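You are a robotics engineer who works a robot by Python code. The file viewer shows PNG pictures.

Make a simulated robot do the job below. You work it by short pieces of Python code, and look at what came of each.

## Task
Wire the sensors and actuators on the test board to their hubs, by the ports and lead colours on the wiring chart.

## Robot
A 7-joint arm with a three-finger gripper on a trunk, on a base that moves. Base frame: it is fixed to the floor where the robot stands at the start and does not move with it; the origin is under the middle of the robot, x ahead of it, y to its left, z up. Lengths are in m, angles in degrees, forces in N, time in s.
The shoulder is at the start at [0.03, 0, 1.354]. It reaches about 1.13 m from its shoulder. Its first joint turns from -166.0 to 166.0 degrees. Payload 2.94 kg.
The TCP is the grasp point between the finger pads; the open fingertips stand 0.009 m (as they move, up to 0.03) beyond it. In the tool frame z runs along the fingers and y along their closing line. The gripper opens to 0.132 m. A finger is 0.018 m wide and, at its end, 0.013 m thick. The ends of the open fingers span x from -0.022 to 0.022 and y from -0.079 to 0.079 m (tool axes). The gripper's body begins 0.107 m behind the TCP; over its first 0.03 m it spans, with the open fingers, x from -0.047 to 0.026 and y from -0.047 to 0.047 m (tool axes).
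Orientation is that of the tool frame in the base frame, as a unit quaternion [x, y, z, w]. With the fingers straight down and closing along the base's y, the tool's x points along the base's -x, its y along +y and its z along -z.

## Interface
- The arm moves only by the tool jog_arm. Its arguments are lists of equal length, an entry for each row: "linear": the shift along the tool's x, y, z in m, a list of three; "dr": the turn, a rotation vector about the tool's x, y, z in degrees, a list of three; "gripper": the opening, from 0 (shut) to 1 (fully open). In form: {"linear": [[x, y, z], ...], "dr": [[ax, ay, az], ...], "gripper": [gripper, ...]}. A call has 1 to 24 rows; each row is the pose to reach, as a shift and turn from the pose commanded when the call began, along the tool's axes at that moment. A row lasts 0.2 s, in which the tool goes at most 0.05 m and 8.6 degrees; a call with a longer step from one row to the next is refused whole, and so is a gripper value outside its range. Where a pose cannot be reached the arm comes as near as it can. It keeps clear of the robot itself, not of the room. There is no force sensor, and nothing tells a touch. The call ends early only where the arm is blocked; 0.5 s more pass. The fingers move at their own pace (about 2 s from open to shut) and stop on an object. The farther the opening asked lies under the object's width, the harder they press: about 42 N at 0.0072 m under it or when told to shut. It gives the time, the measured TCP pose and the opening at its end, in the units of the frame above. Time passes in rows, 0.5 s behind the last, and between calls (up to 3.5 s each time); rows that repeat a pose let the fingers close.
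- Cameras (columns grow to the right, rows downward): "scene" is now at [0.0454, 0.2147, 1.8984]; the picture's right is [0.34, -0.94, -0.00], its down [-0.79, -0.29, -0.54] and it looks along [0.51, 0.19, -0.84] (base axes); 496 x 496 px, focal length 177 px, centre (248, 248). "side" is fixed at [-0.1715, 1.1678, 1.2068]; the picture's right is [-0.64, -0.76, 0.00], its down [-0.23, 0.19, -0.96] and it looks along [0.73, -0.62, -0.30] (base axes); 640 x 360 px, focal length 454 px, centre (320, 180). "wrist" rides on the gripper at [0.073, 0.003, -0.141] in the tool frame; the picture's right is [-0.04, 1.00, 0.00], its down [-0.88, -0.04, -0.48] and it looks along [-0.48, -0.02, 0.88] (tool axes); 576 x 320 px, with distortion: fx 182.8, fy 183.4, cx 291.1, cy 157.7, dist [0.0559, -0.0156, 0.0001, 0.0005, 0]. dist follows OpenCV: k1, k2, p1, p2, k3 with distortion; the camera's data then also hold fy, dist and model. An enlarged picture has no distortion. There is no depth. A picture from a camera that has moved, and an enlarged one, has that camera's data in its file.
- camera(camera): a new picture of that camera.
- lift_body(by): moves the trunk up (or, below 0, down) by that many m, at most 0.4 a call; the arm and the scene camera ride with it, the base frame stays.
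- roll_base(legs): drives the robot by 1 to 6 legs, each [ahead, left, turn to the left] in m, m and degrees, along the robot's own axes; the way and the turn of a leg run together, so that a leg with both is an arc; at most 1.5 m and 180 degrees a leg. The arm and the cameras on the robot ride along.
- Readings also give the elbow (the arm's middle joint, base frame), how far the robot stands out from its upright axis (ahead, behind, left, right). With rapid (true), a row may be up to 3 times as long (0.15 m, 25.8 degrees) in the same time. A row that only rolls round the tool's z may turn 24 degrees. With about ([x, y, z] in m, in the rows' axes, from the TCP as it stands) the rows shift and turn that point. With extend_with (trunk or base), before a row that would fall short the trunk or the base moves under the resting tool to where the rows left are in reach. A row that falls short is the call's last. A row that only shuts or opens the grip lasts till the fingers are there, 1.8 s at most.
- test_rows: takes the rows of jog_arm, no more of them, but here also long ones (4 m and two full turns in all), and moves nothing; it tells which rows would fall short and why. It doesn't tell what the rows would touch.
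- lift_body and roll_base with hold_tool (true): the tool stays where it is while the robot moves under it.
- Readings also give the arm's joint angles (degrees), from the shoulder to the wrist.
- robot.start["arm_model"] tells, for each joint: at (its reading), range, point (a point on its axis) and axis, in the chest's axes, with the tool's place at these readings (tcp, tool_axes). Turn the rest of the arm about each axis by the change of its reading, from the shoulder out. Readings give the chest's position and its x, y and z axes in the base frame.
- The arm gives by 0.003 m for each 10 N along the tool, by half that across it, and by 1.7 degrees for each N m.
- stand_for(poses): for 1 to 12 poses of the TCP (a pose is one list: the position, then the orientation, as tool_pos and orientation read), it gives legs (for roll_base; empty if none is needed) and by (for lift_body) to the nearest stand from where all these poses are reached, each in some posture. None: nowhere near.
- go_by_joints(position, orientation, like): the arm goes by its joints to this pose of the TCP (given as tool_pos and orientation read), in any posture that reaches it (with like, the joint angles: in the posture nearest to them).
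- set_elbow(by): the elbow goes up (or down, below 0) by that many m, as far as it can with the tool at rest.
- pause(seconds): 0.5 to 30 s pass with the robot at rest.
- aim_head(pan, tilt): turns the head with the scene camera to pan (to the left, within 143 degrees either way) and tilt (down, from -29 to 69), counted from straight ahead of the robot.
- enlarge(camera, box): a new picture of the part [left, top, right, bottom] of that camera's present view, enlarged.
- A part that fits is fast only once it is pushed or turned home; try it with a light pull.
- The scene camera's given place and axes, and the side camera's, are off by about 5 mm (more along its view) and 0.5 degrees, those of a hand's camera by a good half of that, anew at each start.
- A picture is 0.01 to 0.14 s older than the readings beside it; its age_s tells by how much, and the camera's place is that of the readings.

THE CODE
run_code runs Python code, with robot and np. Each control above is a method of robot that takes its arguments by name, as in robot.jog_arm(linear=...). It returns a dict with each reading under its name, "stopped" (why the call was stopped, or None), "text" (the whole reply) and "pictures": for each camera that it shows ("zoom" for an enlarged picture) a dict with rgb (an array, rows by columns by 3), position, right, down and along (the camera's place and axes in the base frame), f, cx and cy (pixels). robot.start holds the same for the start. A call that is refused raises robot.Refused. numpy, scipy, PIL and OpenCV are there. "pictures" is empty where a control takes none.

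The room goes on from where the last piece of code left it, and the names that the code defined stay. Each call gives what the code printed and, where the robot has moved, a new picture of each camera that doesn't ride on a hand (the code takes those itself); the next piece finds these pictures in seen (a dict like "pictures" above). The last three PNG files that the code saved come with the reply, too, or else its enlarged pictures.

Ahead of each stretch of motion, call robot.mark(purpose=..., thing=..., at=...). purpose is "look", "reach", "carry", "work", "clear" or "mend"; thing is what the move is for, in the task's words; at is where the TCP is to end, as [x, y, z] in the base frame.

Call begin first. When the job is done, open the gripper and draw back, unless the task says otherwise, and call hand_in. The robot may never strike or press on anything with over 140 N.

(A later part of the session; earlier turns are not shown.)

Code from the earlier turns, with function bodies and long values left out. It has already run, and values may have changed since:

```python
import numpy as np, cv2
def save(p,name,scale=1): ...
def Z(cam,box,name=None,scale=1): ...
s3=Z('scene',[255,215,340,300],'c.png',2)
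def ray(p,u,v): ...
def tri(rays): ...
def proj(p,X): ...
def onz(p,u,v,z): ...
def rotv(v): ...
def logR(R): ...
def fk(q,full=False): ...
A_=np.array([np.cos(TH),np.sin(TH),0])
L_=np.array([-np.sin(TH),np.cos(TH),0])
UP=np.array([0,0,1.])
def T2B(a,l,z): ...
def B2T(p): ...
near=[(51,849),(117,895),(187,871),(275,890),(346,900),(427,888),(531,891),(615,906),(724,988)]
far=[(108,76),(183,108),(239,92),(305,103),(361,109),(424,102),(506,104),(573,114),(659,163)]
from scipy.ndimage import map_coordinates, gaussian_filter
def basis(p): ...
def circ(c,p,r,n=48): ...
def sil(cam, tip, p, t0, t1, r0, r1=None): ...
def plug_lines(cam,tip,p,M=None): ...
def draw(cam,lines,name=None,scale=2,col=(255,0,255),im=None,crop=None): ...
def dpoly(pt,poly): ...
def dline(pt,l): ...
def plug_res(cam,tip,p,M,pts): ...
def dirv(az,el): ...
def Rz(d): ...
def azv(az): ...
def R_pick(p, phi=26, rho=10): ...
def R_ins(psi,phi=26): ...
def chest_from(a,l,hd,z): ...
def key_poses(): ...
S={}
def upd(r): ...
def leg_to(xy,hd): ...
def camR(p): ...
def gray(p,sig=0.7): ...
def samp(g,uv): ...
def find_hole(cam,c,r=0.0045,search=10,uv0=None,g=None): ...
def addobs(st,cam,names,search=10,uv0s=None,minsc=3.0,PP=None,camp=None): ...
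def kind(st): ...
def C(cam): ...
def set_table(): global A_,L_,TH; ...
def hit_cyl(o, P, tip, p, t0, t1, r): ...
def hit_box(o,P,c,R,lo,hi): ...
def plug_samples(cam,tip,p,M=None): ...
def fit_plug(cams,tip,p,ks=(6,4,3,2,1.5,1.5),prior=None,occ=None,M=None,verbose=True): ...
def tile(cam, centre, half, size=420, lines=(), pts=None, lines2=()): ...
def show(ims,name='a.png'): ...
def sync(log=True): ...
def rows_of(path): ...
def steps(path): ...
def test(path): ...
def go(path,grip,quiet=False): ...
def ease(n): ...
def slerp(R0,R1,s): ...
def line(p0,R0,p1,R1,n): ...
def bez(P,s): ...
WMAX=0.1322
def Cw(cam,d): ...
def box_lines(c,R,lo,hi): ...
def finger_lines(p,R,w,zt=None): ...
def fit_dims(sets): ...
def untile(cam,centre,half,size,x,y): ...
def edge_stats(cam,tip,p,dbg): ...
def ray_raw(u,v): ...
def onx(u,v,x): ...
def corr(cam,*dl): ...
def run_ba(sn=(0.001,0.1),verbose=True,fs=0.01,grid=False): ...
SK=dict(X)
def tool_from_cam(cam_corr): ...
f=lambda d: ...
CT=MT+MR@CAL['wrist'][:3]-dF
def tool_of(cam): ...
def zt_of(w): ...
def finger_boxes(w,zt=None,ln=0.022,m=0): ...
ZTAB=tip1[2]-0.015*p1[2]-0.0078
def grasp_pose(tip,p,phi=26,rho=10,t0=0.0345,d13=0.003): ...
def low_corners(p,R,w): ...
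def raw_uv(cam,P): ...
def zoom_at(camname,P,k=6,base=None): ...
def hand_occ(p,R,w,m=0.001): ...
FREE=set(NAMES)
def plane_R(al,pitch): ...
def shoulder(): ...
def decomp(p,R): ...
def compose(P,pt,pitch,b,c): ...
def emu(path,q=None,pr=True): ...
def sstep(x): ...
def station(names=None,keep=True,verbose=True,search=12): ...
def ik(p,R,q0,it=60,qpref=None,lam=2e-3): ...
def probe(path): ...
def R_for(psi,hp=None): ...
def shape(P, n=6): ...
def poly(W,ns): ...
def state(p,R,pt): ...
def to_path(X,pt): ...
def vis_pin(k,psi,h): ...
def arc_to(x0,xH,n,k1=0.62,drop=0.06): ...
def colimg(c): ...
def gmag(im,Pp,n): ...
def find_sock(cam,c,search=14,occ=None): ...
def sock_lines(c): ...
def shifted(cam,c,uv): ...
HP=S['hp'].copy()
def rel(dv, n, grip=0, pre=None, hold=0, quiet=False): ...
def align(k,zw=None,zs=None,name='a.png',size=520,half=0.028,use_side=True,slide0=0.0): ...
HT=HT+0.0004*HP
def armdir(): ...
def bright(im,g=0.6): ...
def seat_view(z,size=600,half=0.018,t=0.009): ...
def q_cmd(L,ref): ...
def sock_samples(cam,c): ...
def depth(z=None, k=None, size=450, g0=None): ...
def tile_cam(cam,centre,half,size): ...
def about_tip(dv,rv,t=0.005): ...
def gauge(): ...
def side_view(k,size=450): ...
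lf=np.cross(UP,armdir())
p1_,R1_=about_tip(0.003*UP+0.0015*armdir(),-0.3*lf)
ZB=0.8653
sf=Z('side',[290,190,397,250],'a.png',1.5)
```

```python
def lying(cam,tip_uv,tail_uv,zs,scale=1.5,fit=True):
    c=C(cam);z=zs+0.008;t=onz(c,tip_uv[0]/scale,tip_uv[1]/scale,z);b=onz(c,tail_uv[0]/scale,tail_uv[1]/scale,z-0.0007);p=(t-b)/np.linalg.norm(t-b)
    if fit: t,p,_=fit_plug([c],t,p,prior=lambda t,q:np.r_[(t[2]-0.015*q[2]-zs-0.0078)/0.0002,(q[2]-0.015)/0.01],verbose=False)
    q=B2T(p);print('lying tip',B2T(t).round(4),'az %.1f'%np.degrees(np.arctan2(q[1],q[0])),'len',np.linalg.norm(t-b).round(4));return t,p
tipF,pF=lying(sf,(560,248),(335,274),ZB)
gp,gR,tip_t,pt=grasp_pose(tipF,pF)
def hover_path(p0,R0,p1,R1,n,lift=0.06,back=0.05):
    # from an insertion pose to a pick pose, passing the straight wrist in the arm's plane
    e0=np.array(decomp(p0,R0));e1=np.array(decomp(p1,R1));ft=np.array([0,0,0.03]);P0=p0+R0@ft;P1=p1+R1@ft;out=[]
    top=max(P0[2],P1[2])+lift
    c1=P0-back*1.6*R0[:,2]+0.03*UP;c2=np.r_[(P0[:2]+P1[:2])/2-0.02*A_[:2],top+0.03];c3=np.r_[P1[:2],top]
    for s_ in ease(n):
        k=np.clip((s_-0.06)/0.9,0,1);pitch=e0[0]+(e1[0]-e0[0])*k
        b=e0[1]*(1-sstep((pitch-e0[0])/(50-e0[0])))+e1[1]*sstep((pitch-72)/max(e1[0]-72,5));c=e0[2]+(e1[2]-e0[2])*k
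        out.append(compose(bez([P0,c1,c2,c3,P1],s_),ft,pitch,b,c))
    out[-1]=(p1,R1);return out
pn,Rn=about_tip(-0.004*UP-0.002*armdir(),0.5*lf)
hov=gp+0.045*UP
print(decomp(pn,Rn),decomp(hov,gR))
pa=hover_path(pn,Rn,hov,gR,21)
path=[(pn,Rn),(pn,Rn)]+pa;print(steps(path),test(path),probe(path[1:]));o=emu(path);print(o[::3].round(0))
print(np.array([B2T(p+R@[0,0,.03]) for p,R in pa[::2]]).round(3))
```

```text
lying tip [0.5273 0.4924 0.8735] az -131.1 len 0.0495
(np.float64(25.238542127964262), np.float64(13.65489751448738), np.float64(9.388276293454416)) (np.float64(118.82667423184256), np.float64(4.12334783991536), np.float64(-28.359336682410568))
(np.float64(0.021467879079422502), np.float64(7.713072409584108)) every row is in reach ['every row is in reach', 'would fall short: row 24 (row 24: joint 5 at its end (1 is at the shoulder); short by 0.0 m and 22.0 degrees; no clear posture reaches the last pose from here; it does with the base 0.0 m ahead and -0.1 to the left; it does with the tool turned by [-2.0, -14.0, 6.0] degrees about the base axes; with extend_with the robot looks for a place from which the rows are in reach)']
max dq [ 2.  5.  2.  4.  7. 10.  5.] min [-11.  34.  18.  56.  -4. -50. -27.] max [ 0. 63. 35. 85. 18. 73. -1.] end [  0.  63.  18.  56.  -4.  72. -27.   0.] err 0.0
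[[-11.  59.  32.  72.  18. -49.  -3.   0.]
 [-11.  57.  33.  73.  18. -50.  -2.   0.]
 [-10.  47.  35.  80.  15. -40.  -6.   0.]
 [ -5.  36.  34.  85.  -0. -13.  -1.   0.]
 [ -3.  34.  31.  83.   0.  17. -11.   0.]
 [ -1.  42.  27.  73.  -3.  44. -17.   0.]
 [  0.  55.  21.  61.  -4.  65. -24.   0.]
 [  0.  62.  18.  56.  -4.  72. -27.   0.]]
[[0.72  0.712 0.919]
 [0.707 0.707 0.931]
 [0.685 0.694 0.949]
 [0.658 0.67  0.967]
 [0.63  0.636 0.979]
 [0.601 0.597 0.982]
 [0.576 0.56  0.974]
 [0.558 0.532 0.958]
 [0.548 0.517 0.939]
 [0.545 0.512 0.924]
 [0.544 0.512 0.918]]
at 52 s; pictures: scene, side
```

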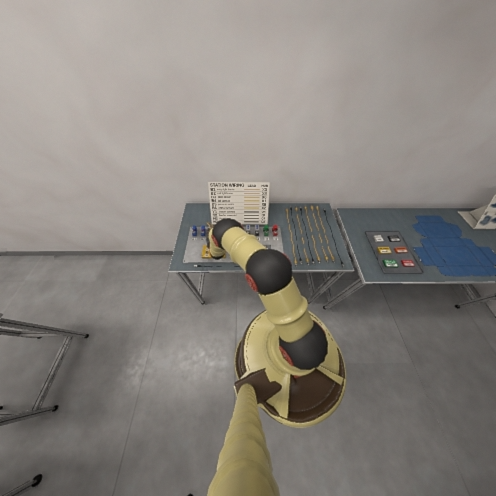

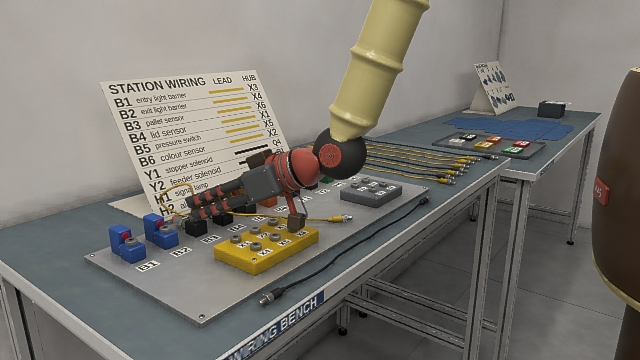

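```python
robot.mark(purpose='clear',thing='plug in B3',at=pn.tolist())
go([(pn,Rn),(pn,Rn)],[0,0.025/WMAX]);gauge()
FREE.discard('B3')
robot.mark(purpose='reach',thing='free plug of the B3 lead',at=hov.tolist())
go(pa,0.025/WMAX)
def look_pick(t0,p0,zs,size=480,side=True):
    d=station();zw=zoom_at('wrist',t0-0.02*p0,5);cams=[Cw(zw,d)]
    if side: z2=zoom_at('side',t0-0.02*p0,6);cams.append(C(z2))
    t,p,dbg=fit_plug(cams,t0,p0,ks=(10,7,4,3,2,1.5),occ=hand_occ(S['fp'],S['fR'],S['w']),prior=lambda t,q:np.r_[(t[2]-0.015*q[2]-zs-0.0078)/0.001,(q[2]-0.015)/0.02])
    q=B2T(p);print('plug',B2T(t).round(4),'az %.1f up %.1f'%(np.degrees(np.arctan2(q[1],q[0])),np.degrees(q[2])),'surface %.4f'%(t[2]-0.015*p[2]-0.0078),'moved',(B2T(t-t0)*1e3).round(1),'hand-cmd',(B2T(S['fp']-S['cp'])*1e3).round(1))
    show([tile(c,t-0.024*p,0.04,size,lines=plug_lines(c,t,p)) for c in cams]);return t,p
tipF,pF=look_pick(tipF,pF,ZB)
sd=Z('side',[120,150,360,285],'b.png',1.5)
```

```text
t 54.1 w 0.0252 q [-11.4  50.5  49.3  59.6  19.1 -46.1  -4.2] tcp [0.6947 0.7013 0.9318] err mm [-0.8 -3.2  2. ] deg [-0.09 -0.01  0.11]
  gauge: rock 6.2 mrad, nose-up -0.04 deg, lag fwd -2.5 left -2.3 up 2.0
t 58.7 w 0.0252 q [  0.2  59.6  22.7  54.1  -4.4  72.  -27. ] tcp [0.5597 0.5178 0.9464] err mm [ 2.8 -1.5  2.3] deg [-0.03  0.    0.26]
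station Q1 Q3 Y1 Q2 Q4 Y2 [1.4 0.6 0.9] [-0.   -0.07  0.1 ] max 0.3
  fit sd mm [0.05 0.04 0.08] deg [0.23 0.16] n/med [(129, 0.33), (119, 0.36)]
plug [0.5271 0.4928 0.8737] az -131.1 up 1.7 surface 0.8655 moved [-0.2  0.4  0.3] hand-cmd [ 1.6  0.9 -0.1]
at 59 s; pictures: scene, side, a.png, b.png
```

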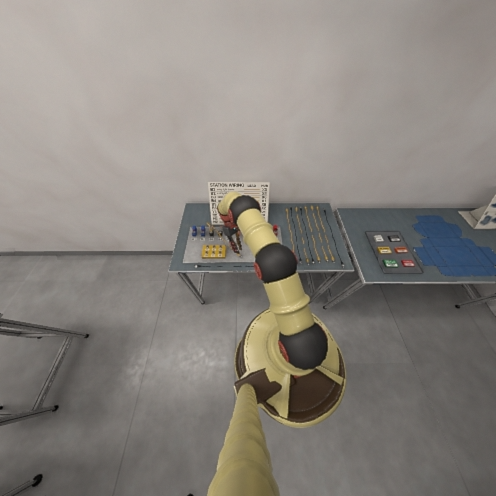

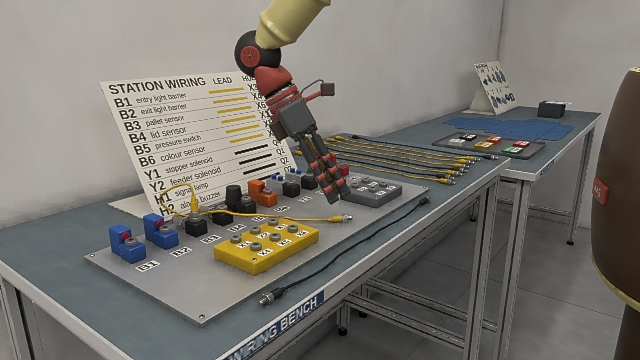

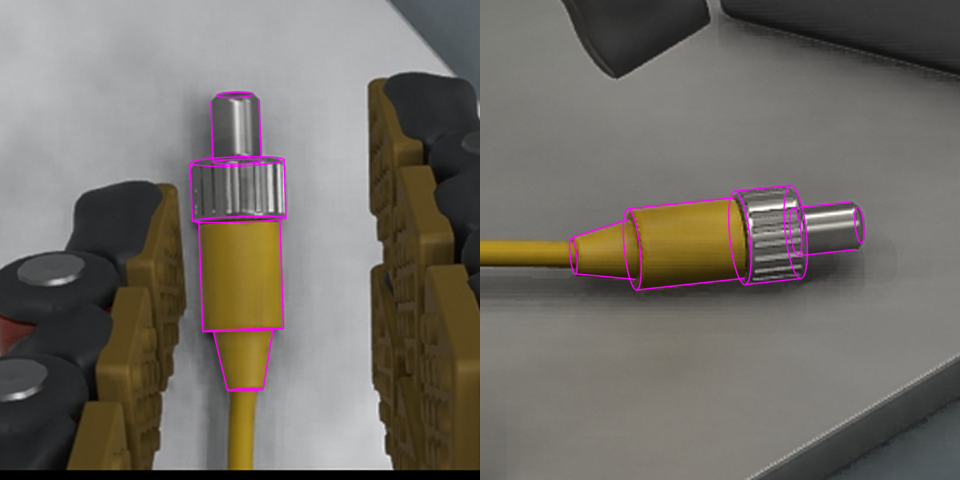

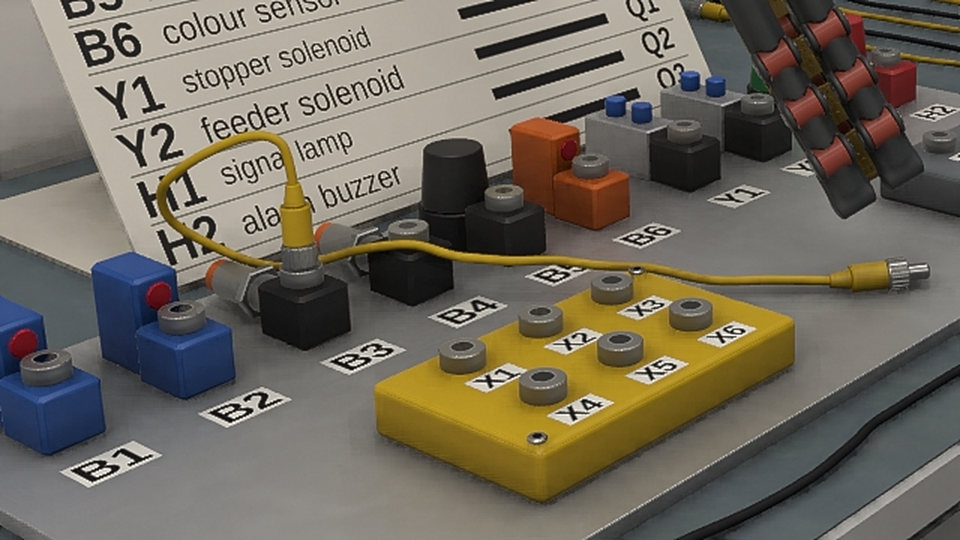

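```python
def resync(): S['cp'],S['cR']=S['fp'].copy(),S['fR'].copy()
def pick(t,p,thing,phi=26,rho=10,w_open=0.025,t0=0.035,d13=0.003,side=True):
    global HT,HP
    resync();gp,gR,tip_t,pt=grasp_pose(t,p,phi,rho,t0,d13)
    path=[(bez([S['cp'],gp+0.03*UP,gp+0.015*UP,gp+0.001*UP],s_),slerp(S['cR'],gR,min(1,1.5*s_))) for s_ in ease(6)]+[(gp+0.0004*UP,gR),(gp,gR),(gp,gR)]
    robot.mark(purpose='reach',thing=thing,at=gp.tolist())
    go(path,[w_open/WMAX]*6+[0,0,0])
    d=station();zw=zoom_at('wrist',t-0.02*p,6);cams=[Cw(zw,d)]
    if side: cams.append(C(zoom_at('side',t-0.02*p,6)))
    t2,p2,dbg=fit_plug(cams,t,p,occ=hand_occ(S['fp'],S['fR'],S['w']),prior=lambda a,q:np.r_[(a[2]-t[2]-0.0004)/0.0005,(q[2]-p[2])/0.02],verbose=False)
    HT,HP=S['fR'].T@(t2-S['fp']),S['fR'].T@p2;print('moved',(B2T(t2-t)*1e3).round(1),'in hand',(HT*1e3).round(1),HP.round(3),'plan',(tip_t*1e3).round(1),pt.round(3))
    show([tile(c,t2-0.024*p2,0.035,400,lines=plug_lines(c,t2,p2)) for c in cams])
def carry_path(k,psi,n,top=0.09,h=0.008,via=None):
    Rh=R_for(psi);P1=SK[k]+h*UP;p1=P1-Rh@HT;P0=S['cp']+S['cR']@HT
    e0=np.array(decomp(S['cp'],S['cR']));e1=np.array(decomp(p1,Rh));zt=SK[k][2]+top;out=[]
    cps=[P0,np.r_[P0[:2],zt+0.01]]+([np.r_[via[:2],zt+0.03]] if via is not None else [np.r_[(P0[:2]+P1[:2])/2,zt+0.03]])+[np.r_[P1[:2],zt+0.02],np.r_[P1[:2],P1[2]+0.04],P1]
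    t=np.arange(1,n+1)/n
    for s_,u in zip(ease(n),t):
        x=np.clip((u-0.04)/0.82,0,1);kk=0.45*sstep(x)+0.55*x if 0<x<1 else x;pitch=e0[0]+(e1[0]-e0[0])*kk
        b=e0[1]*sstep((pitch-80)/max(e0[0]-80,5))+e1[1]*sstep((52-pitch)/(52-e1[0])) if abs(e1[1])<25 else e0[1]*sstep((pitch-80)/max(e0[0]-80,5))+e1[1]*sstep((u-0.6)/0.32)
        c=e0[2]*sstep((pitch-50)/(e0[0]-50))+e1[2]*(b/e1[1] if pitch<60 and abs(e1[1])>1e-3 else 0)
        out.append(compose(bez(cps,s_),HT,pitch,b,c))
    out[-1]=(p1,Rh);return out
pick(tipF,pF,'free plug of the B3 lead')
path=carry_path('X6',20,22);print(steps(path),test(path));o=emu(path);print(o[::3].round(0))
print(np.array([np.r_[B2T(p+R@HT),B2T(p+R@CT)] for p,R in path[::2]]).round(3))
```

```text
t 61.7 w 0.0127 q [  0.3  64.6  22.5  51.1  -4.   70.6 -26.7] tcp [0.5567 0.5181 0.9016] err mm [-0.5 -2.   2.4] deg [ 0.24  0.09 -0.27]
station Q1 Q3 Y1 Q2 [0.9 1.1 0. ] [ 0.06 -0.07  0.08] max 0.19
moved [0.8 0.1 0.1] in hand [22.7 -1.8 41.5] [ 0.903 -0.045  0.428] plan [23.8  0.  41.7] [0.899 0.    0.438]
(np.float64(0.02171851521327008), np.float64(6.7741305678396095)) every row is in reach
max dq [ 2.  6.  2.  5.  5. 10.  4.] min [-15.  23.  18.  53.  -4. -68. -27.] max [  0.  67.  46. 100.  16.  71.   4.] end [-15.  43.  46.  94.  16. -68.   4.   0.] err 0.0
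[[  0.  67.  18.  53.  -4.  71. -27.   0.]
 [  0.  51.  24.  67.  -4.  55. -24.   0.]
 [ -0.  34.  30.  81.  -1.  35. -17.   0.]
 [ -3.  25.  34.  92.   0.  11.  -7.   0.]
 [ -6.  24.  39.  99.  -0. -18.  -0.   0.]
 [-12.  32.  44.  99.  12. -48.  -2.   0.]
 [-15.  42.  46.  95.  16. -68.   4.   0.]
 [-15.  43.  46.  94.  16. -68.   4.   0.]]
[[0.529 0.492 0.877 0.576 0.503 1.069]
 [0.529 0.494 0.902 0.553 0.495 1.099]
 [0.531 0.503 0.939 0.523 0.49  1.137]
 [0.534 0.524 0.972 0.49  0.496 1.163]
 [0.539 0.555 0.991 0.457 0.512 1.166]
 [0.545 0.588 0.993 0.429 0.531 1.144]
 [0.549 0.614 0.98  0.408 0.543 1.101]
 [0.551 0.63  0.958 0.389 0.557 1.046]
 [0.552 0.636 0.935 0.372 0.574 0.99 ]
 [0.553 0.637 0.917 0.366 0.578 0.949]
 [0.553 0.637 0.908 0.366 0.578 0.94 ]]
at 62 s; pictures: scene, side, a.png
```

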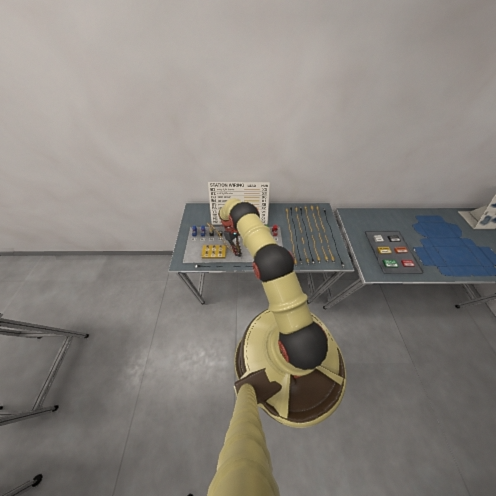

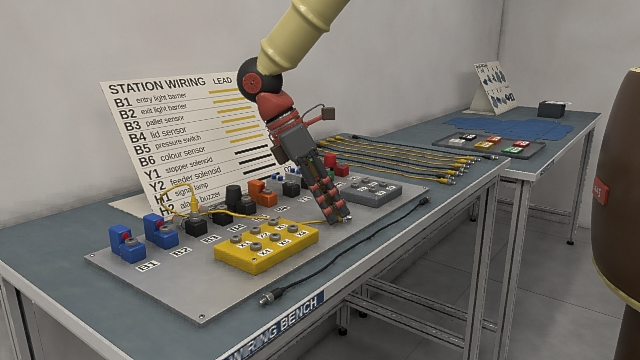

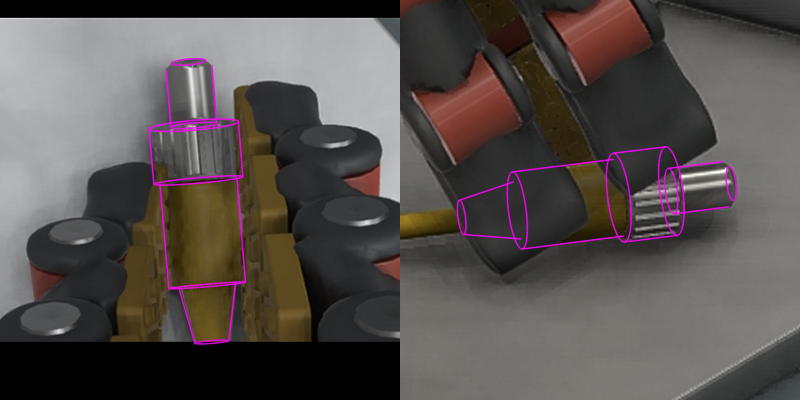

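```python
robot.mark(purpose='carry',thing='plug of the B3 lead, to X6',at=path[-1][0].tolist())
go(path,0);gauge()
t,pp=align('X6',size=560,half=0.024)
sd=Z('side',[120,150,360,285],'b.png',1.5)
```

```text
t 66.4 w 0.0127 q [-14.7  30.3  66.2  81.1  17.3 -62.7   2.1] tcp [0.5258 0.6262 0.9466] err mm [-0.6 -2.3  1.8] deg [-0.05 -0.11 -0.14]
  gauge: rock 5.1 mrad, nose-up 0.06 deg, lag fwd -1.8 left -1.5 up 1.8
in hand [22.7 -1.3 41.8] [ 0.902 -0.034  0.43 ] shift [-0.   0.6  0.3] sock ok 0.97
side: slide -3.8 mm dz 0.4 score 5.27 (median 1.24), n 46
tip - socket (a,l,z) mm [-2.59 -0.39  7.81] lean deg [-0.   0.6] hand - cmd [-2.8 -0.9 -0.1]
at 67 s; pictures: scene, side, a.png, b.png
```

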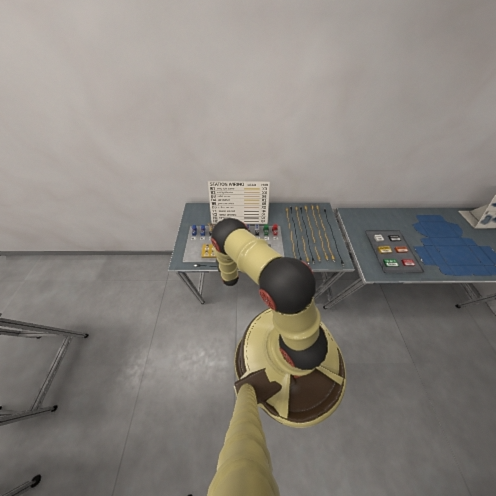

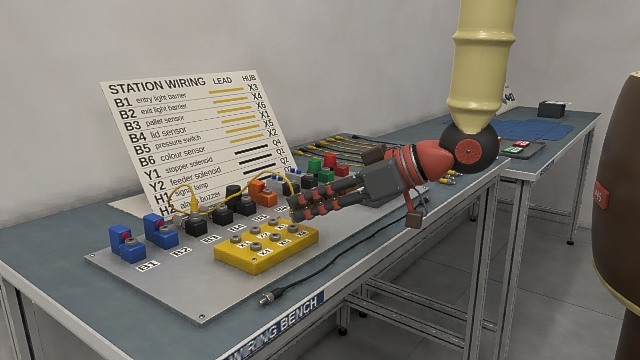

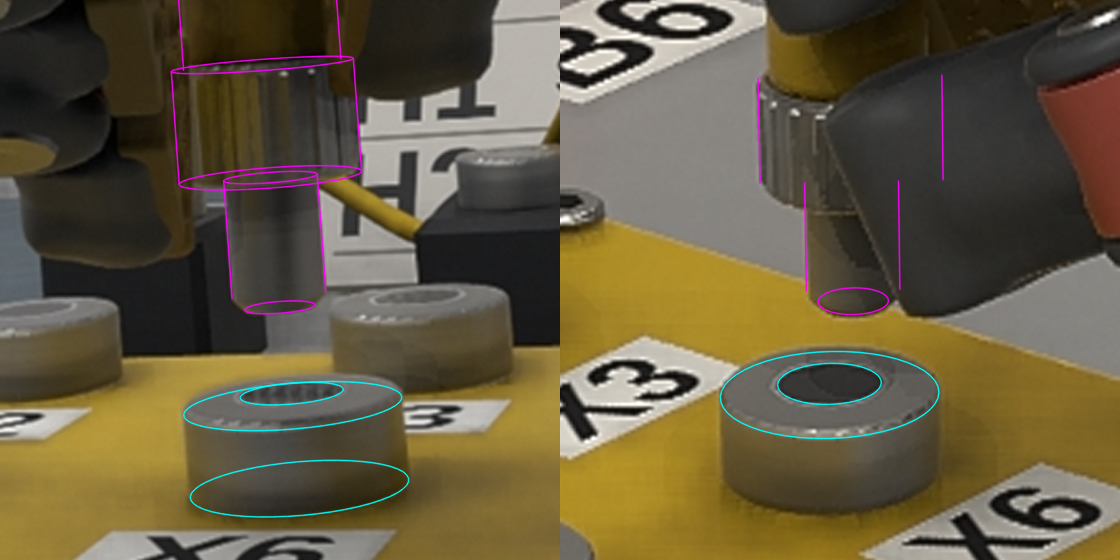

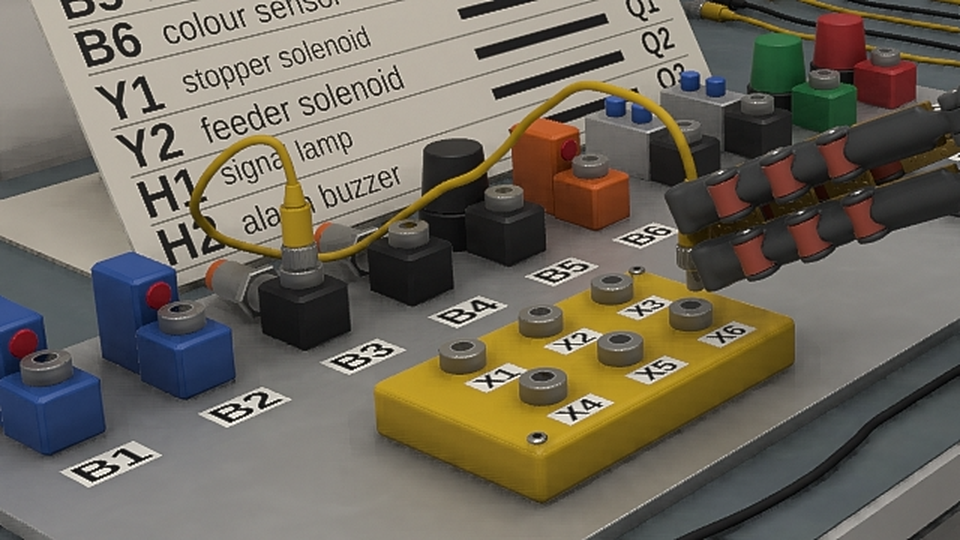

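```python
def enter(k,last=+1,depth_=0.003,thing=None,ov=0.0010):
    # last: direction of the arm's last sideways move (+1 left)
    global HT,HP
    e=SK[k]-S['tip'];d=armdir();lf=np.cross(UP,d);f_=e@d-0.0001;l_=e@lf
    lc=0.8*l_ if l_*last>0 else np.sign(l_)*max(abs(l_)/2,abs(l_)-ov)
    if abs(l_)<0.0004: lc=0
    HT=S['ht'].copy();HP=S['hp'].copy()
    rv=np.degrees(np.cross(S['pp'],-UP));rv=rv if np.linalg.norm(rv)>0.5 else 0*rv
    h=S['tip'][2]-SK[k][2];hz=f_*d+lc*lf
    rows=[(0.4,0.15*(h-0.002)),(0.85,0.5*(h-0.002)),(1,0.85*(h-0.002)),(1,h-0.001),(1,h+0.5*depth_),(1,h+depth_)]
    path=[about_tip(a*hz-z*UP,a*rv,0) for a,z in rows]
    robot.mark(purpose='work',thing=thing or 'plug into '+k,at=path[-1][0].tolist())
    print('aim fwd %.1f left %.1f (asked %.1f)'%(f_*1e3,l_*1e3,lc*1e3));go(path,0);gauge()
    S['in0']=dict(cp=S['cp'].copy(),cR=S['cR'].copy(),depth=depth_)
enter('X6')
show([depth(size=500),side_view('X6',500)])
```

```text
aim fwd 2.2 left -1.2 (asked -0.6)
t 68.0 w 0.0127 q [-14.8  31.9  66.   79.7  17.6 -62.6   1.5] tcp [0.5274 0.6267 0.9375] err mm [-1.1 -3.1  3.4] deg [-0.05 -0.14 -0.05]
  gauge: rock 5.0 mrad, nose-up 0.08 deg, lag fwd -2.7 left -1.8 up 3.4
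gap 11.7 lat 0.0 slip [-0.5 -0.  -0.2]
at 68 s; pictures: scene, side, a.png
```

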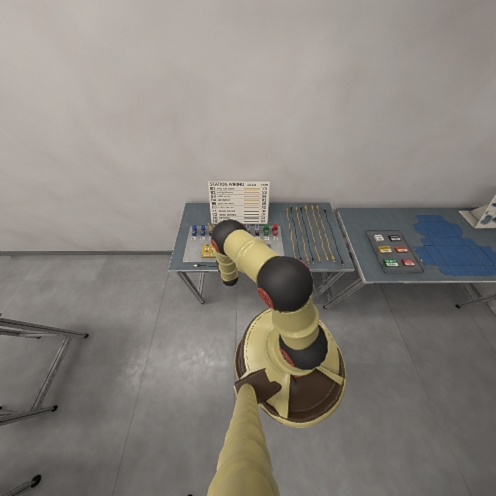

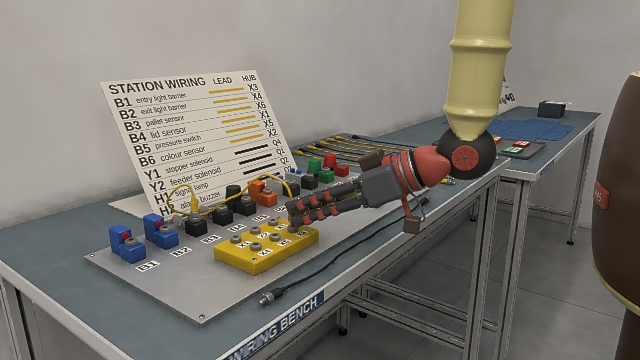

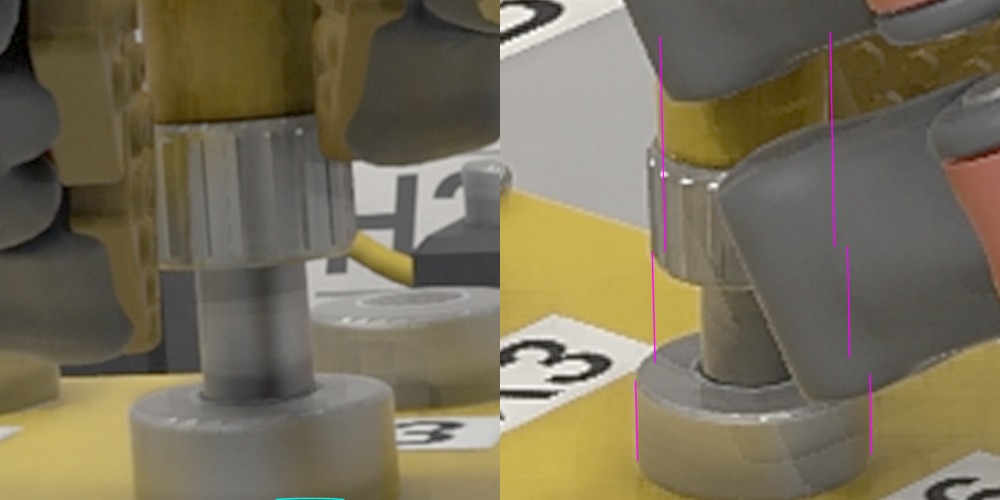

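```python
def from0(down,back,nose):
    I=S['in0'];d=armdir();lf=np.cross(UP,d);h=I['cR'][:,2].copy();h[2]=0;h/=np.linalg.norm(h);ax=np.cross(UP,h)*0.7+lf*0.3;ax/=np.linalg.norm(ax)
    pt_=HT-0.005*HP;R=rotv(np.radians(nose)*ax)@I['cR'];return (I['cp']+I['cR']@pt_-down*1e-3*UP-back*1e-3*d-R@pt_,R)
def press(k,over=8.0,thing=None):
    s_=over/8;D=11-S['in0']['depth']*1e3
    rows=[(3,0.3,.2),(6,1.0,.4),(D+1*s_,2.0*s_,.6*s_),(D+4*s_,3.2*s_,.8*s_),(D+6.5*s_,4.6*s_,1.0*s_),(D+8*s_,6.2*s_,1.0*s_),(D+8*s_,7.0*s_,1.0*s_),(D+8*s_,5*s_,1.0*s_),(D+8*s_,3*s_,1.0*s_)]
    path=[from0(*r) for r in rows]
    robot.mark(purpose='work',thing=thing or 'plug into '+k,at=path[-1][0].tolist());go(path,0);gauge()
press('X6')
show([depth(size=500),side_view('X6',500)])
```

```text
t 70.0 w 0.0127 q [-15.   33.8  66.1  78.2  18.1 -63.1   1.5] tcp [0.5255 0.6259 0.9277] err mm [-1.2 -2.3  9.2] deg [ 0.41 -1.14 -0.34]
  gauge: rock 2.7 mrad, nose-up 1.16 deg, lag fwd -2.3 left -1.2 up 9.2
gap 1.0 lat 0.1 slip [-0.3  0.4 -0.1]
at 70 s; pictures: scene, side, a.png
```

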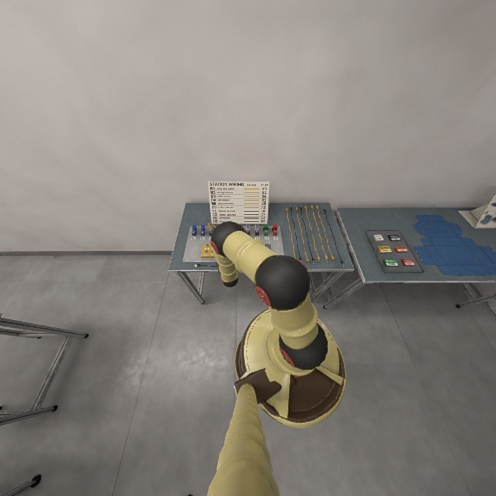

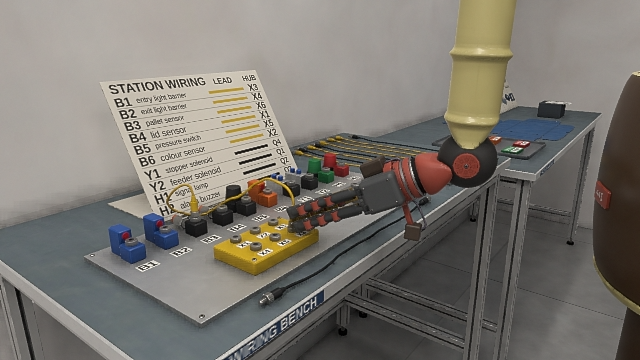

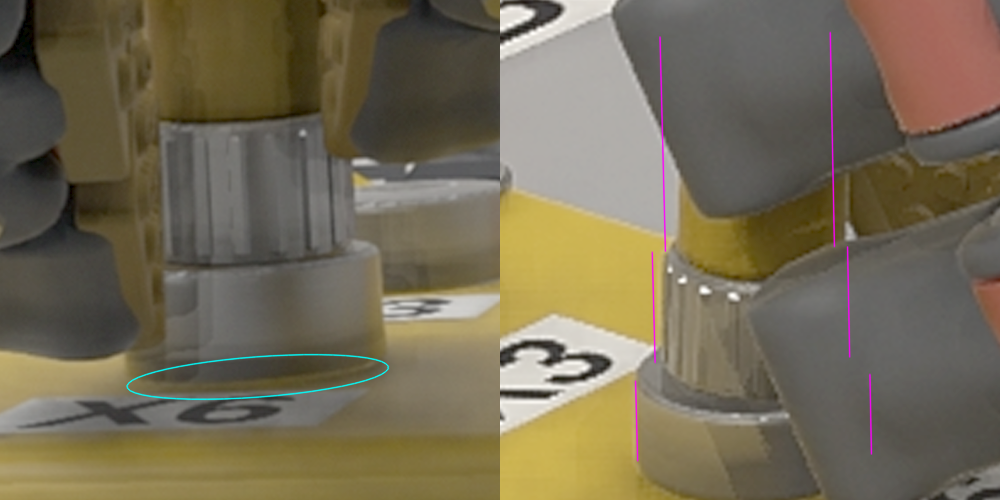

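```python
def tug(k,pull=3.8):
    D=11-S['in0']['depth']*1e3
    rows=[(D+5,1.6,.65),(D+1,0.4,.15),(D-pull*0.6,-0.3,-.2),(D-pull,-0.6,-.4)]
    path=[from0(*r) for r in rows]
    robot.mark(purpose='work',thing='light pull on the plug in '+k,at=path[-1][0].tolist());go(path,0);gauge()
def seat(k,size=500):
    cb=C(S['wpic']);p,R=tool_of(cb);z=zoom_at('wrist',p+R@(HT-0.007*HP),6);return [seat_view(z,size,0.016),side_view(k,size)]
s0=seat('X6',420)
tug('X6')
s1_=seat('X6',420);show([s0[0],s1_[0],s1_[1]])
```

```text
t 71.0 w 0.0127 q [-14.9  32.8  66.1  79.   17.9 -62.5   1.6] tcp [0.5265 0.6247 0.9272] err mm [-2.3 -5.3 -2.4] deg [-0.36  0.89 -0.26]
  gauge: rock 6.0 mrad, nose-up -0.93 deg, lag fwd -5.0 left -2.9 up -2.4
at 71 s; pictures: scene, side, a.png
```

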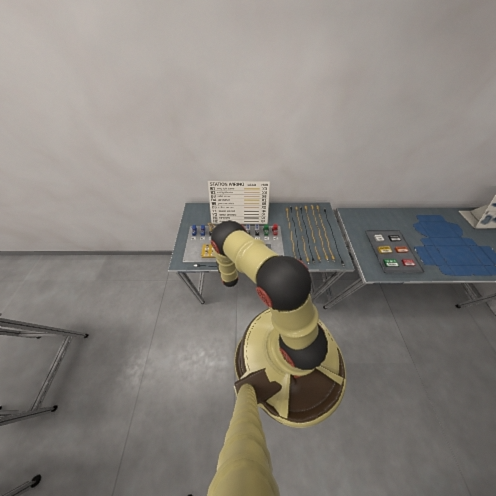

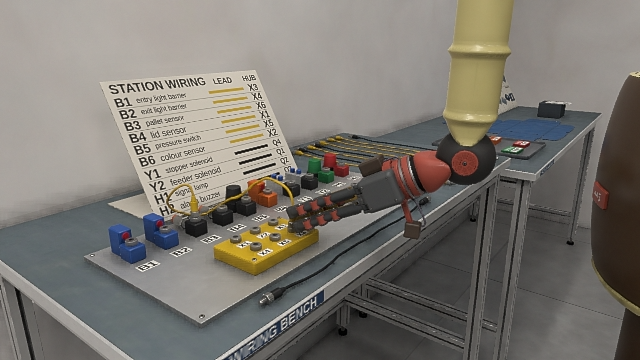

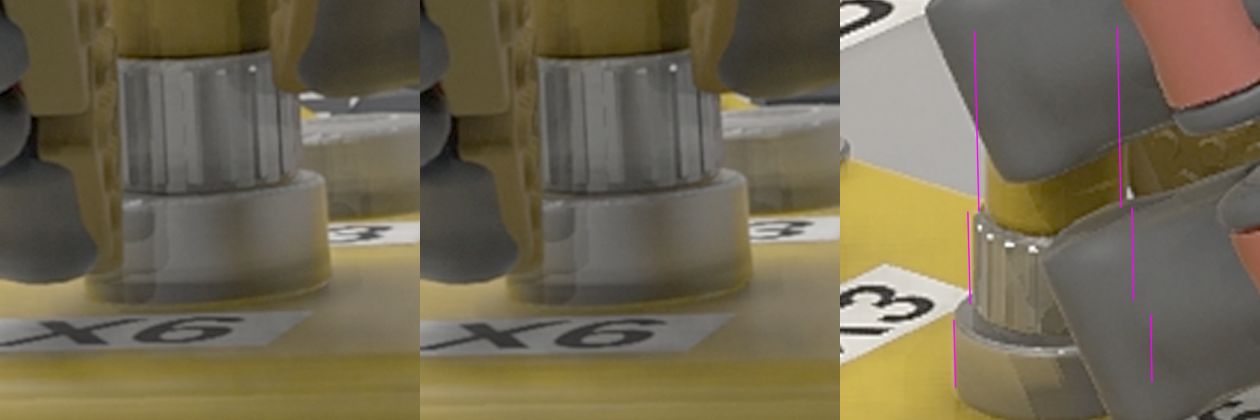

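```python
def release(k,nxt_tip,nxt_p,thing,n=21,w=0.025,lift=0.06,back=0.05,phi=26,rho=10,run=True,hz=0.045):
    D=11-S['in0']['depth']*1e3;pn,Rn=from0(D,0,0)
    gp,gR,_,_=grasp_pose(nxt_tip,nxt_p,phi,rho);hov=gp+hz*UP
    pa=hover_path(pn,Rn,hov,gR,n,lift,back);path=[(pn,Rn),(pn,Rn)]+pa
    st=steps(path);tx=test(path);print(np.round(st,3),tx);o=emu(path)
    if not run: return path
    assert 'every row' in tx and st[0]<0.05 and st[1]<8.6
    robot.mark(purpose='clear',thing='plug in '+k,at=pn.tolist())
    go(path[:2],[0,w/WMAX],quiet=True);FREE.discard(k)
    robot.mark(purpose='reach',thing=thing,at=hov.tolist());go(pa,w/WMAX)
LEAD={}
for i,(n_,f_) in enumerate(zip(near,far)):
    a=onz(C(s3),n_[0]/2,n_[1]/2,ZTAB+0.008);b=onz(C(s3),f_[0]/2,f_[1]/2,ZTAB+0.009);LEAD[i+1]=(a,b);print(i+1,B2T(a).round(3),B2T(b).round(3))
def lead_plug(i):
    z=zoom_at('side',LEAD[i][0]+0.02*A_,6);c=C(z);p=-A_+0.015*UP
    t,p,_=fit_plug([c],LEAD[i][0],p,ks=(8,6,4,3,2,1.5),prior=lambda t,q:np.r_[(t[2]-0.015*q[2]-ZTAB-0.0078)/0.0002,(q[2]-0.015)/0.01,(t-LEAD[i][0])[:2]/0.002,q@L_/0.04],verbose=False)
    print('lead',i,B2T(t).round(4),B2T(p).round(3));return t,p
tN,pN=lead_plug(2)
release('X6',tN,pN,'near plug of the second yellow lead',n=22)
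tN,pN=look_pick(tN,pN,ZTAB,size=400)
sd=Z('side',[120,150,360,285],'b.png',1.5)
sc=Z('scene',[183,205,266,288],'c.png',1.5)
```

```text
1 [0.483 0.177 0.865] [1.012 0.189 0.866]
2 [0.462 0.141 0.865] [0.991 0.138 0.866]
3 [0.48  0.106 0.865] [1.009 0.103 0.866]
4 [0.475 0.061 0.865] [1.005 0.06  0.866]
5 [0.475 0.025 0.865] [1.005 0.024 0.866]
6 [ 0.487 -0.016  0.865] [ 1.016 -0.017  0.866]
7 [ 0.492 -0.069  0.865] [ 1.021 -0.069  0.866]
8 [ 0.489 -0.111  0.865] [ 1.018 -0.112  0.866]
9 [ 0.454 -0.163  0.865] [ 0.984 -0.165  0.866]
lead 2 [0.4588 0.1432 0.8652] [-1.    -0.018  0.015]
[0.048 7.626] every row is in reach
max dq [ 5.  5.  2.  6.  6. 11.  5.] min [-15.  17.  26.  67.  -2. -69. -22.] max [ 40.  52.  47. 110.  16.  63.   4.] end [ 40.  52.  26.  67.  -0.  63. -22.   0.] err 0.0
t 77.9 w 0.0252 q [ 40.4  49.8  28.9  67.3  -0.1  62.3 -21.3] tcp [0.4967 0.1376 0.9366] err mm [-1.7 -1.6  0.4] deg [-0.01  0.02 -0.38]
station Q4 Q3 Q1 B6 [-0.3  0.6  0.3] [ 0.02 -0.1  -0.03] max 0.17
  fit sd mm [0.06 0.1  0.09] deg [0.26 0.39] n/med [(45, 0.26), (118, 0.28)]
plug [0.4586 0.1436 0.8663] az 179.3 up 0.9 surface 0.8582 moved [-0.2  0.4  1.1] hand-cmd [-0.8 -1.  -1.7]
at 78 s; pictures: scene, side, a.png, b.png, c.png
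```

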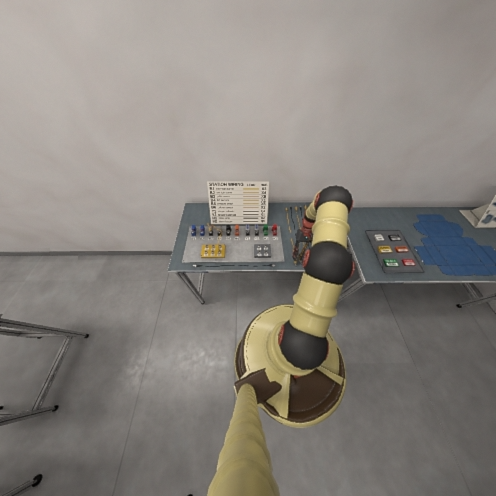

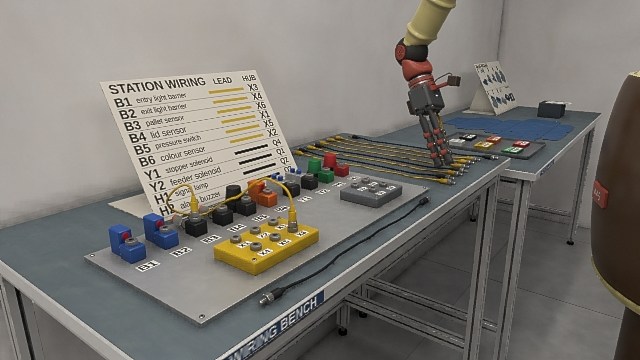

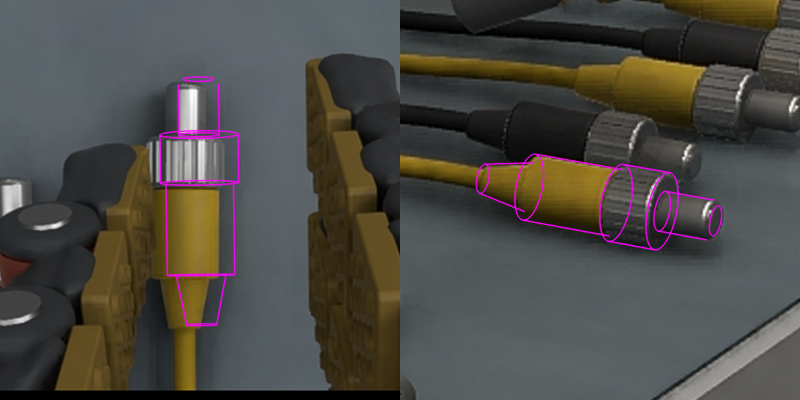

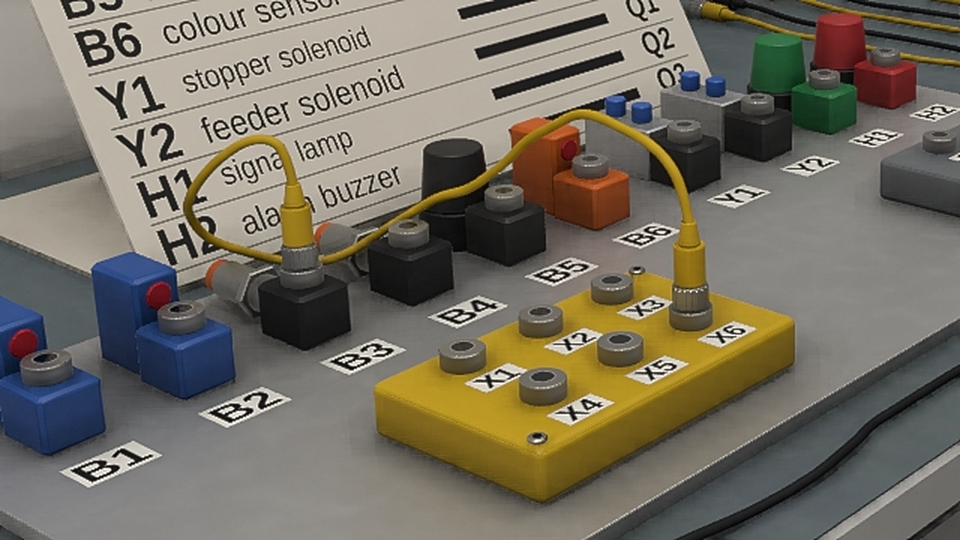

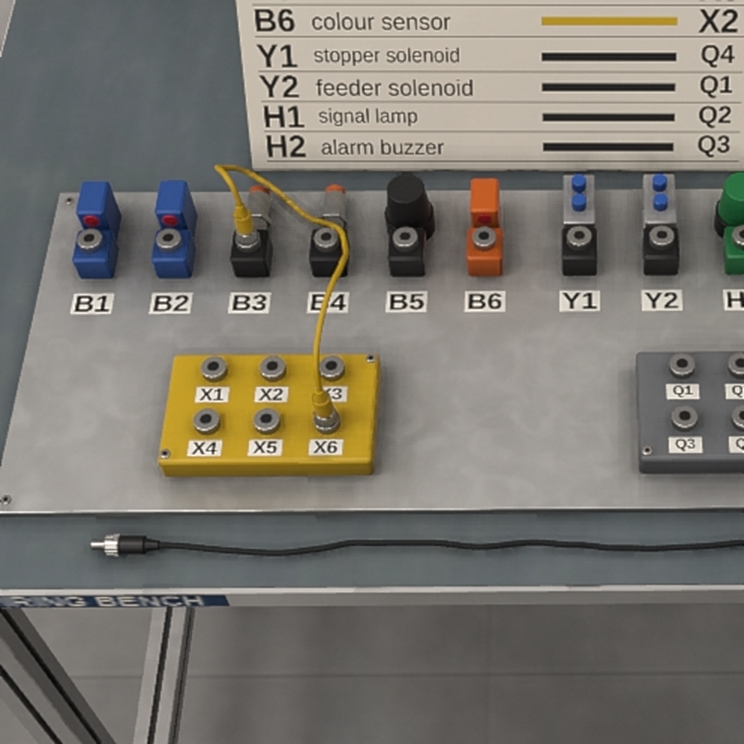

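```python
def coarse(cam,tip,p,search=30,occ=None):
    im=colimg(cam);P,T,G=plug_samples(cam,tip,p)
    if occ is not None: v=~occ(np.array(cam['position']),P);P,T,G=P[v],T[v],G[v]
    uv=proj(cam,P);t=proj(cam,P+1e-4*T/np.linalg.norm(T,axis=1)[:,None])-uv;t/=np.linalg.norm(t,axis=1)[:,None];n=np.c_[t[:,1],-t[:,0]]
    im=gaussian_filter(im,(0.8,0.8,0));gx=np.arange(-search,search+.1,1.0);O=np.stack(np.meshgrid(gx,gx),-1)
    sc=np.sqrt(np.minimum(gmag(im,uv+O[...,None,:],n),20)).mean(-1);return O[np.unravel_index(sc.argmax(),sc.shape)]
def look_pick(t0,p0,zs,size=400,side=True,zsd=0.0006):
    d=station();zw=zoom_at('wrist',t0-0.02*p0,5);cams=[Cw(zw,d)];occ=hand_occ(S['fp'],S['fR'],S['w'])
    if side: z2=zoom_at('side',t0-0.02*p0,6);cams.append(C(z2))
    mid=t0-0.02*p0;o=coarse(cams[0],t0,p0,30,occ);t1=onz(cams[0],*(proj(cams[0],mid)+o),mid[2])+0.02*p0
    if side:
        o2=coarse(cams[1],t1,p0,6,occ);t1=tri([ray(cams[0],*(proj(cams[0],mid)+o)),ray(cams[1],*(proj(cams[1],t1-0.02*p0)+o2))])[0]+0.02*p0
    t,p,dbg=fit_plug(cams,t1,p0,ks=(5,4,3,2,1.5),occ=occ,prior=lambda t,q:np.r_[(t[2]-0.015*q[2]-zs-0.0078)/zsd,(q[2]-0.015)/0.02])
    q=B2T(p);print('plug',B2T(t).round(4),'az %.1f up %.1f'%(np.degrees(np.arctan2(q[1],q[0])),np.degrees(q[2])),'surface %.4f'%(t[2]-0.015*p[2]-0.0078),'moved',(B2T(t-t0)*1e3).round(1),'hand-cmd',(B2T(S['fp']-S['cp'])*1e3).round(1))
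    show([tile(c,t-0.024*p,0.04,size,lines=plug_lines(c,t,p)) for c in cams]);return t,p
tN,pN=look_pick(tN,pN,ZTAB)
def CS(z,ks=None):
    # scene camera, shifted to agree with the free sockets
    c=C(z);o=[]
    for k in (ks or FREE):
        r=find_hole(c,SK[k],search=7)
        if r and r[1]>6 and r[2]<0.3: o.append(r[0]-proj(c,SK[k]))
    if o: o=np.median(o,0);c['cx']+=o[0];c['cy']+=o[1]
    return c
def trace(ca,pa,cb,pb,sa=1.5,sb=1.5):
    # 3D points of a cable: points pa in camera a, polyline pb in camera b
    pb=np.array(pb,float)/sb;dense=np.vstack([a+(b-a)*np.linspace(0,1,30)[:,None] for a,b in zip(pb,pb[1:])]);out=[];j0=0
    for u,v in pa:
        ra=ray(ca,u/sa,v/sa);best=[tri([ra,ray(cb,*q)]) for q in dense];e=np.array([b[1][0] for b in best]);j=int(e.argmin());out.append(np.r_[B2T(best[j][0]),e[j]])
    return np.array(out)
print(trace(C(sd),[(688,200),(660,150),(580,115),(520,150),(470,185),(420,205),(380,235),(340,257),(230,250),(190,205),(240,143)],CS(sc),[(320,390),(316,350),(325,310),(343,270),(345,240),(330,222),(305,215),(265,180),(220,165)]).round(3))
print('B4',B2T(SK['B4']).round(3))
```

```text
station Q4 Q3 Q1 B6 [-0.3  0.6  0.3] [ 0.02 -0.1  -0.03] max 0.16
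  fit sd mm [0.05 0.06 0.09] deg [0.23 0.18] n/med [(100, 0.29), (120, 0.2)]
plug [0.4593 0.1412 0.8655] az 178.2 up 1.4 surface 0.8574 moved [ 0.8 -2.4 -0.7] hand-cmd [-0.8 -1.  -1.7]
[[0.554 0.636 0.946 0.   ]
 [0.568 0.637 0.965 0.   ]
 [0.626 0.626 0.967 0.   ]
 [0.664 0.627 0.943 0.   ]
 [0.695 0.632 0.921 0.   ]
 [0.72  0.642 0.908 0.   ]
 [0.741 0.65  0.89  0.   ]
 [0.754 0.664 0.88  0.   ]
 [0.784 0.704 0.889 0.   ]
 [0.772 0.731 0.922 0.   ]
 [0.744 0.72  0.955 0.   ]]
B4 [0.719 0.65  0.9  ]
at 78 s; pictures: a.png
```

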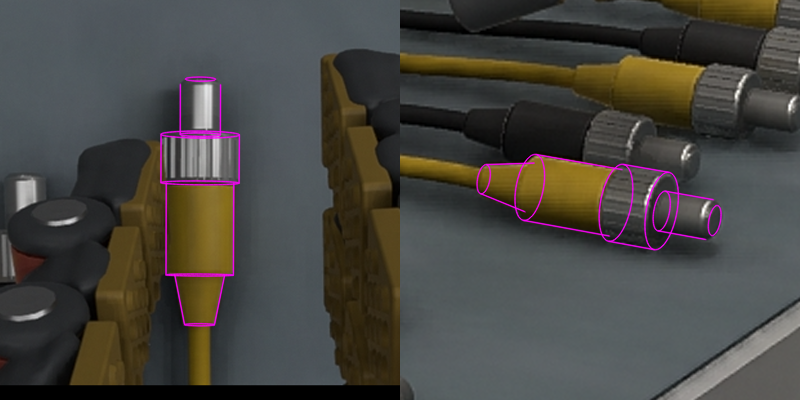

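```python
z1=CS(zoom_at('scene',SK['B4'],6));z2=C(zoom_at('side',SK['B4'],6));c=SK['B4']
show([bright(tile(z1,c,0.05,600),0.7),bright(tile(z2,c,0.05,600),0.7)])
```

```text
at 78 s; pictures: a.png
```

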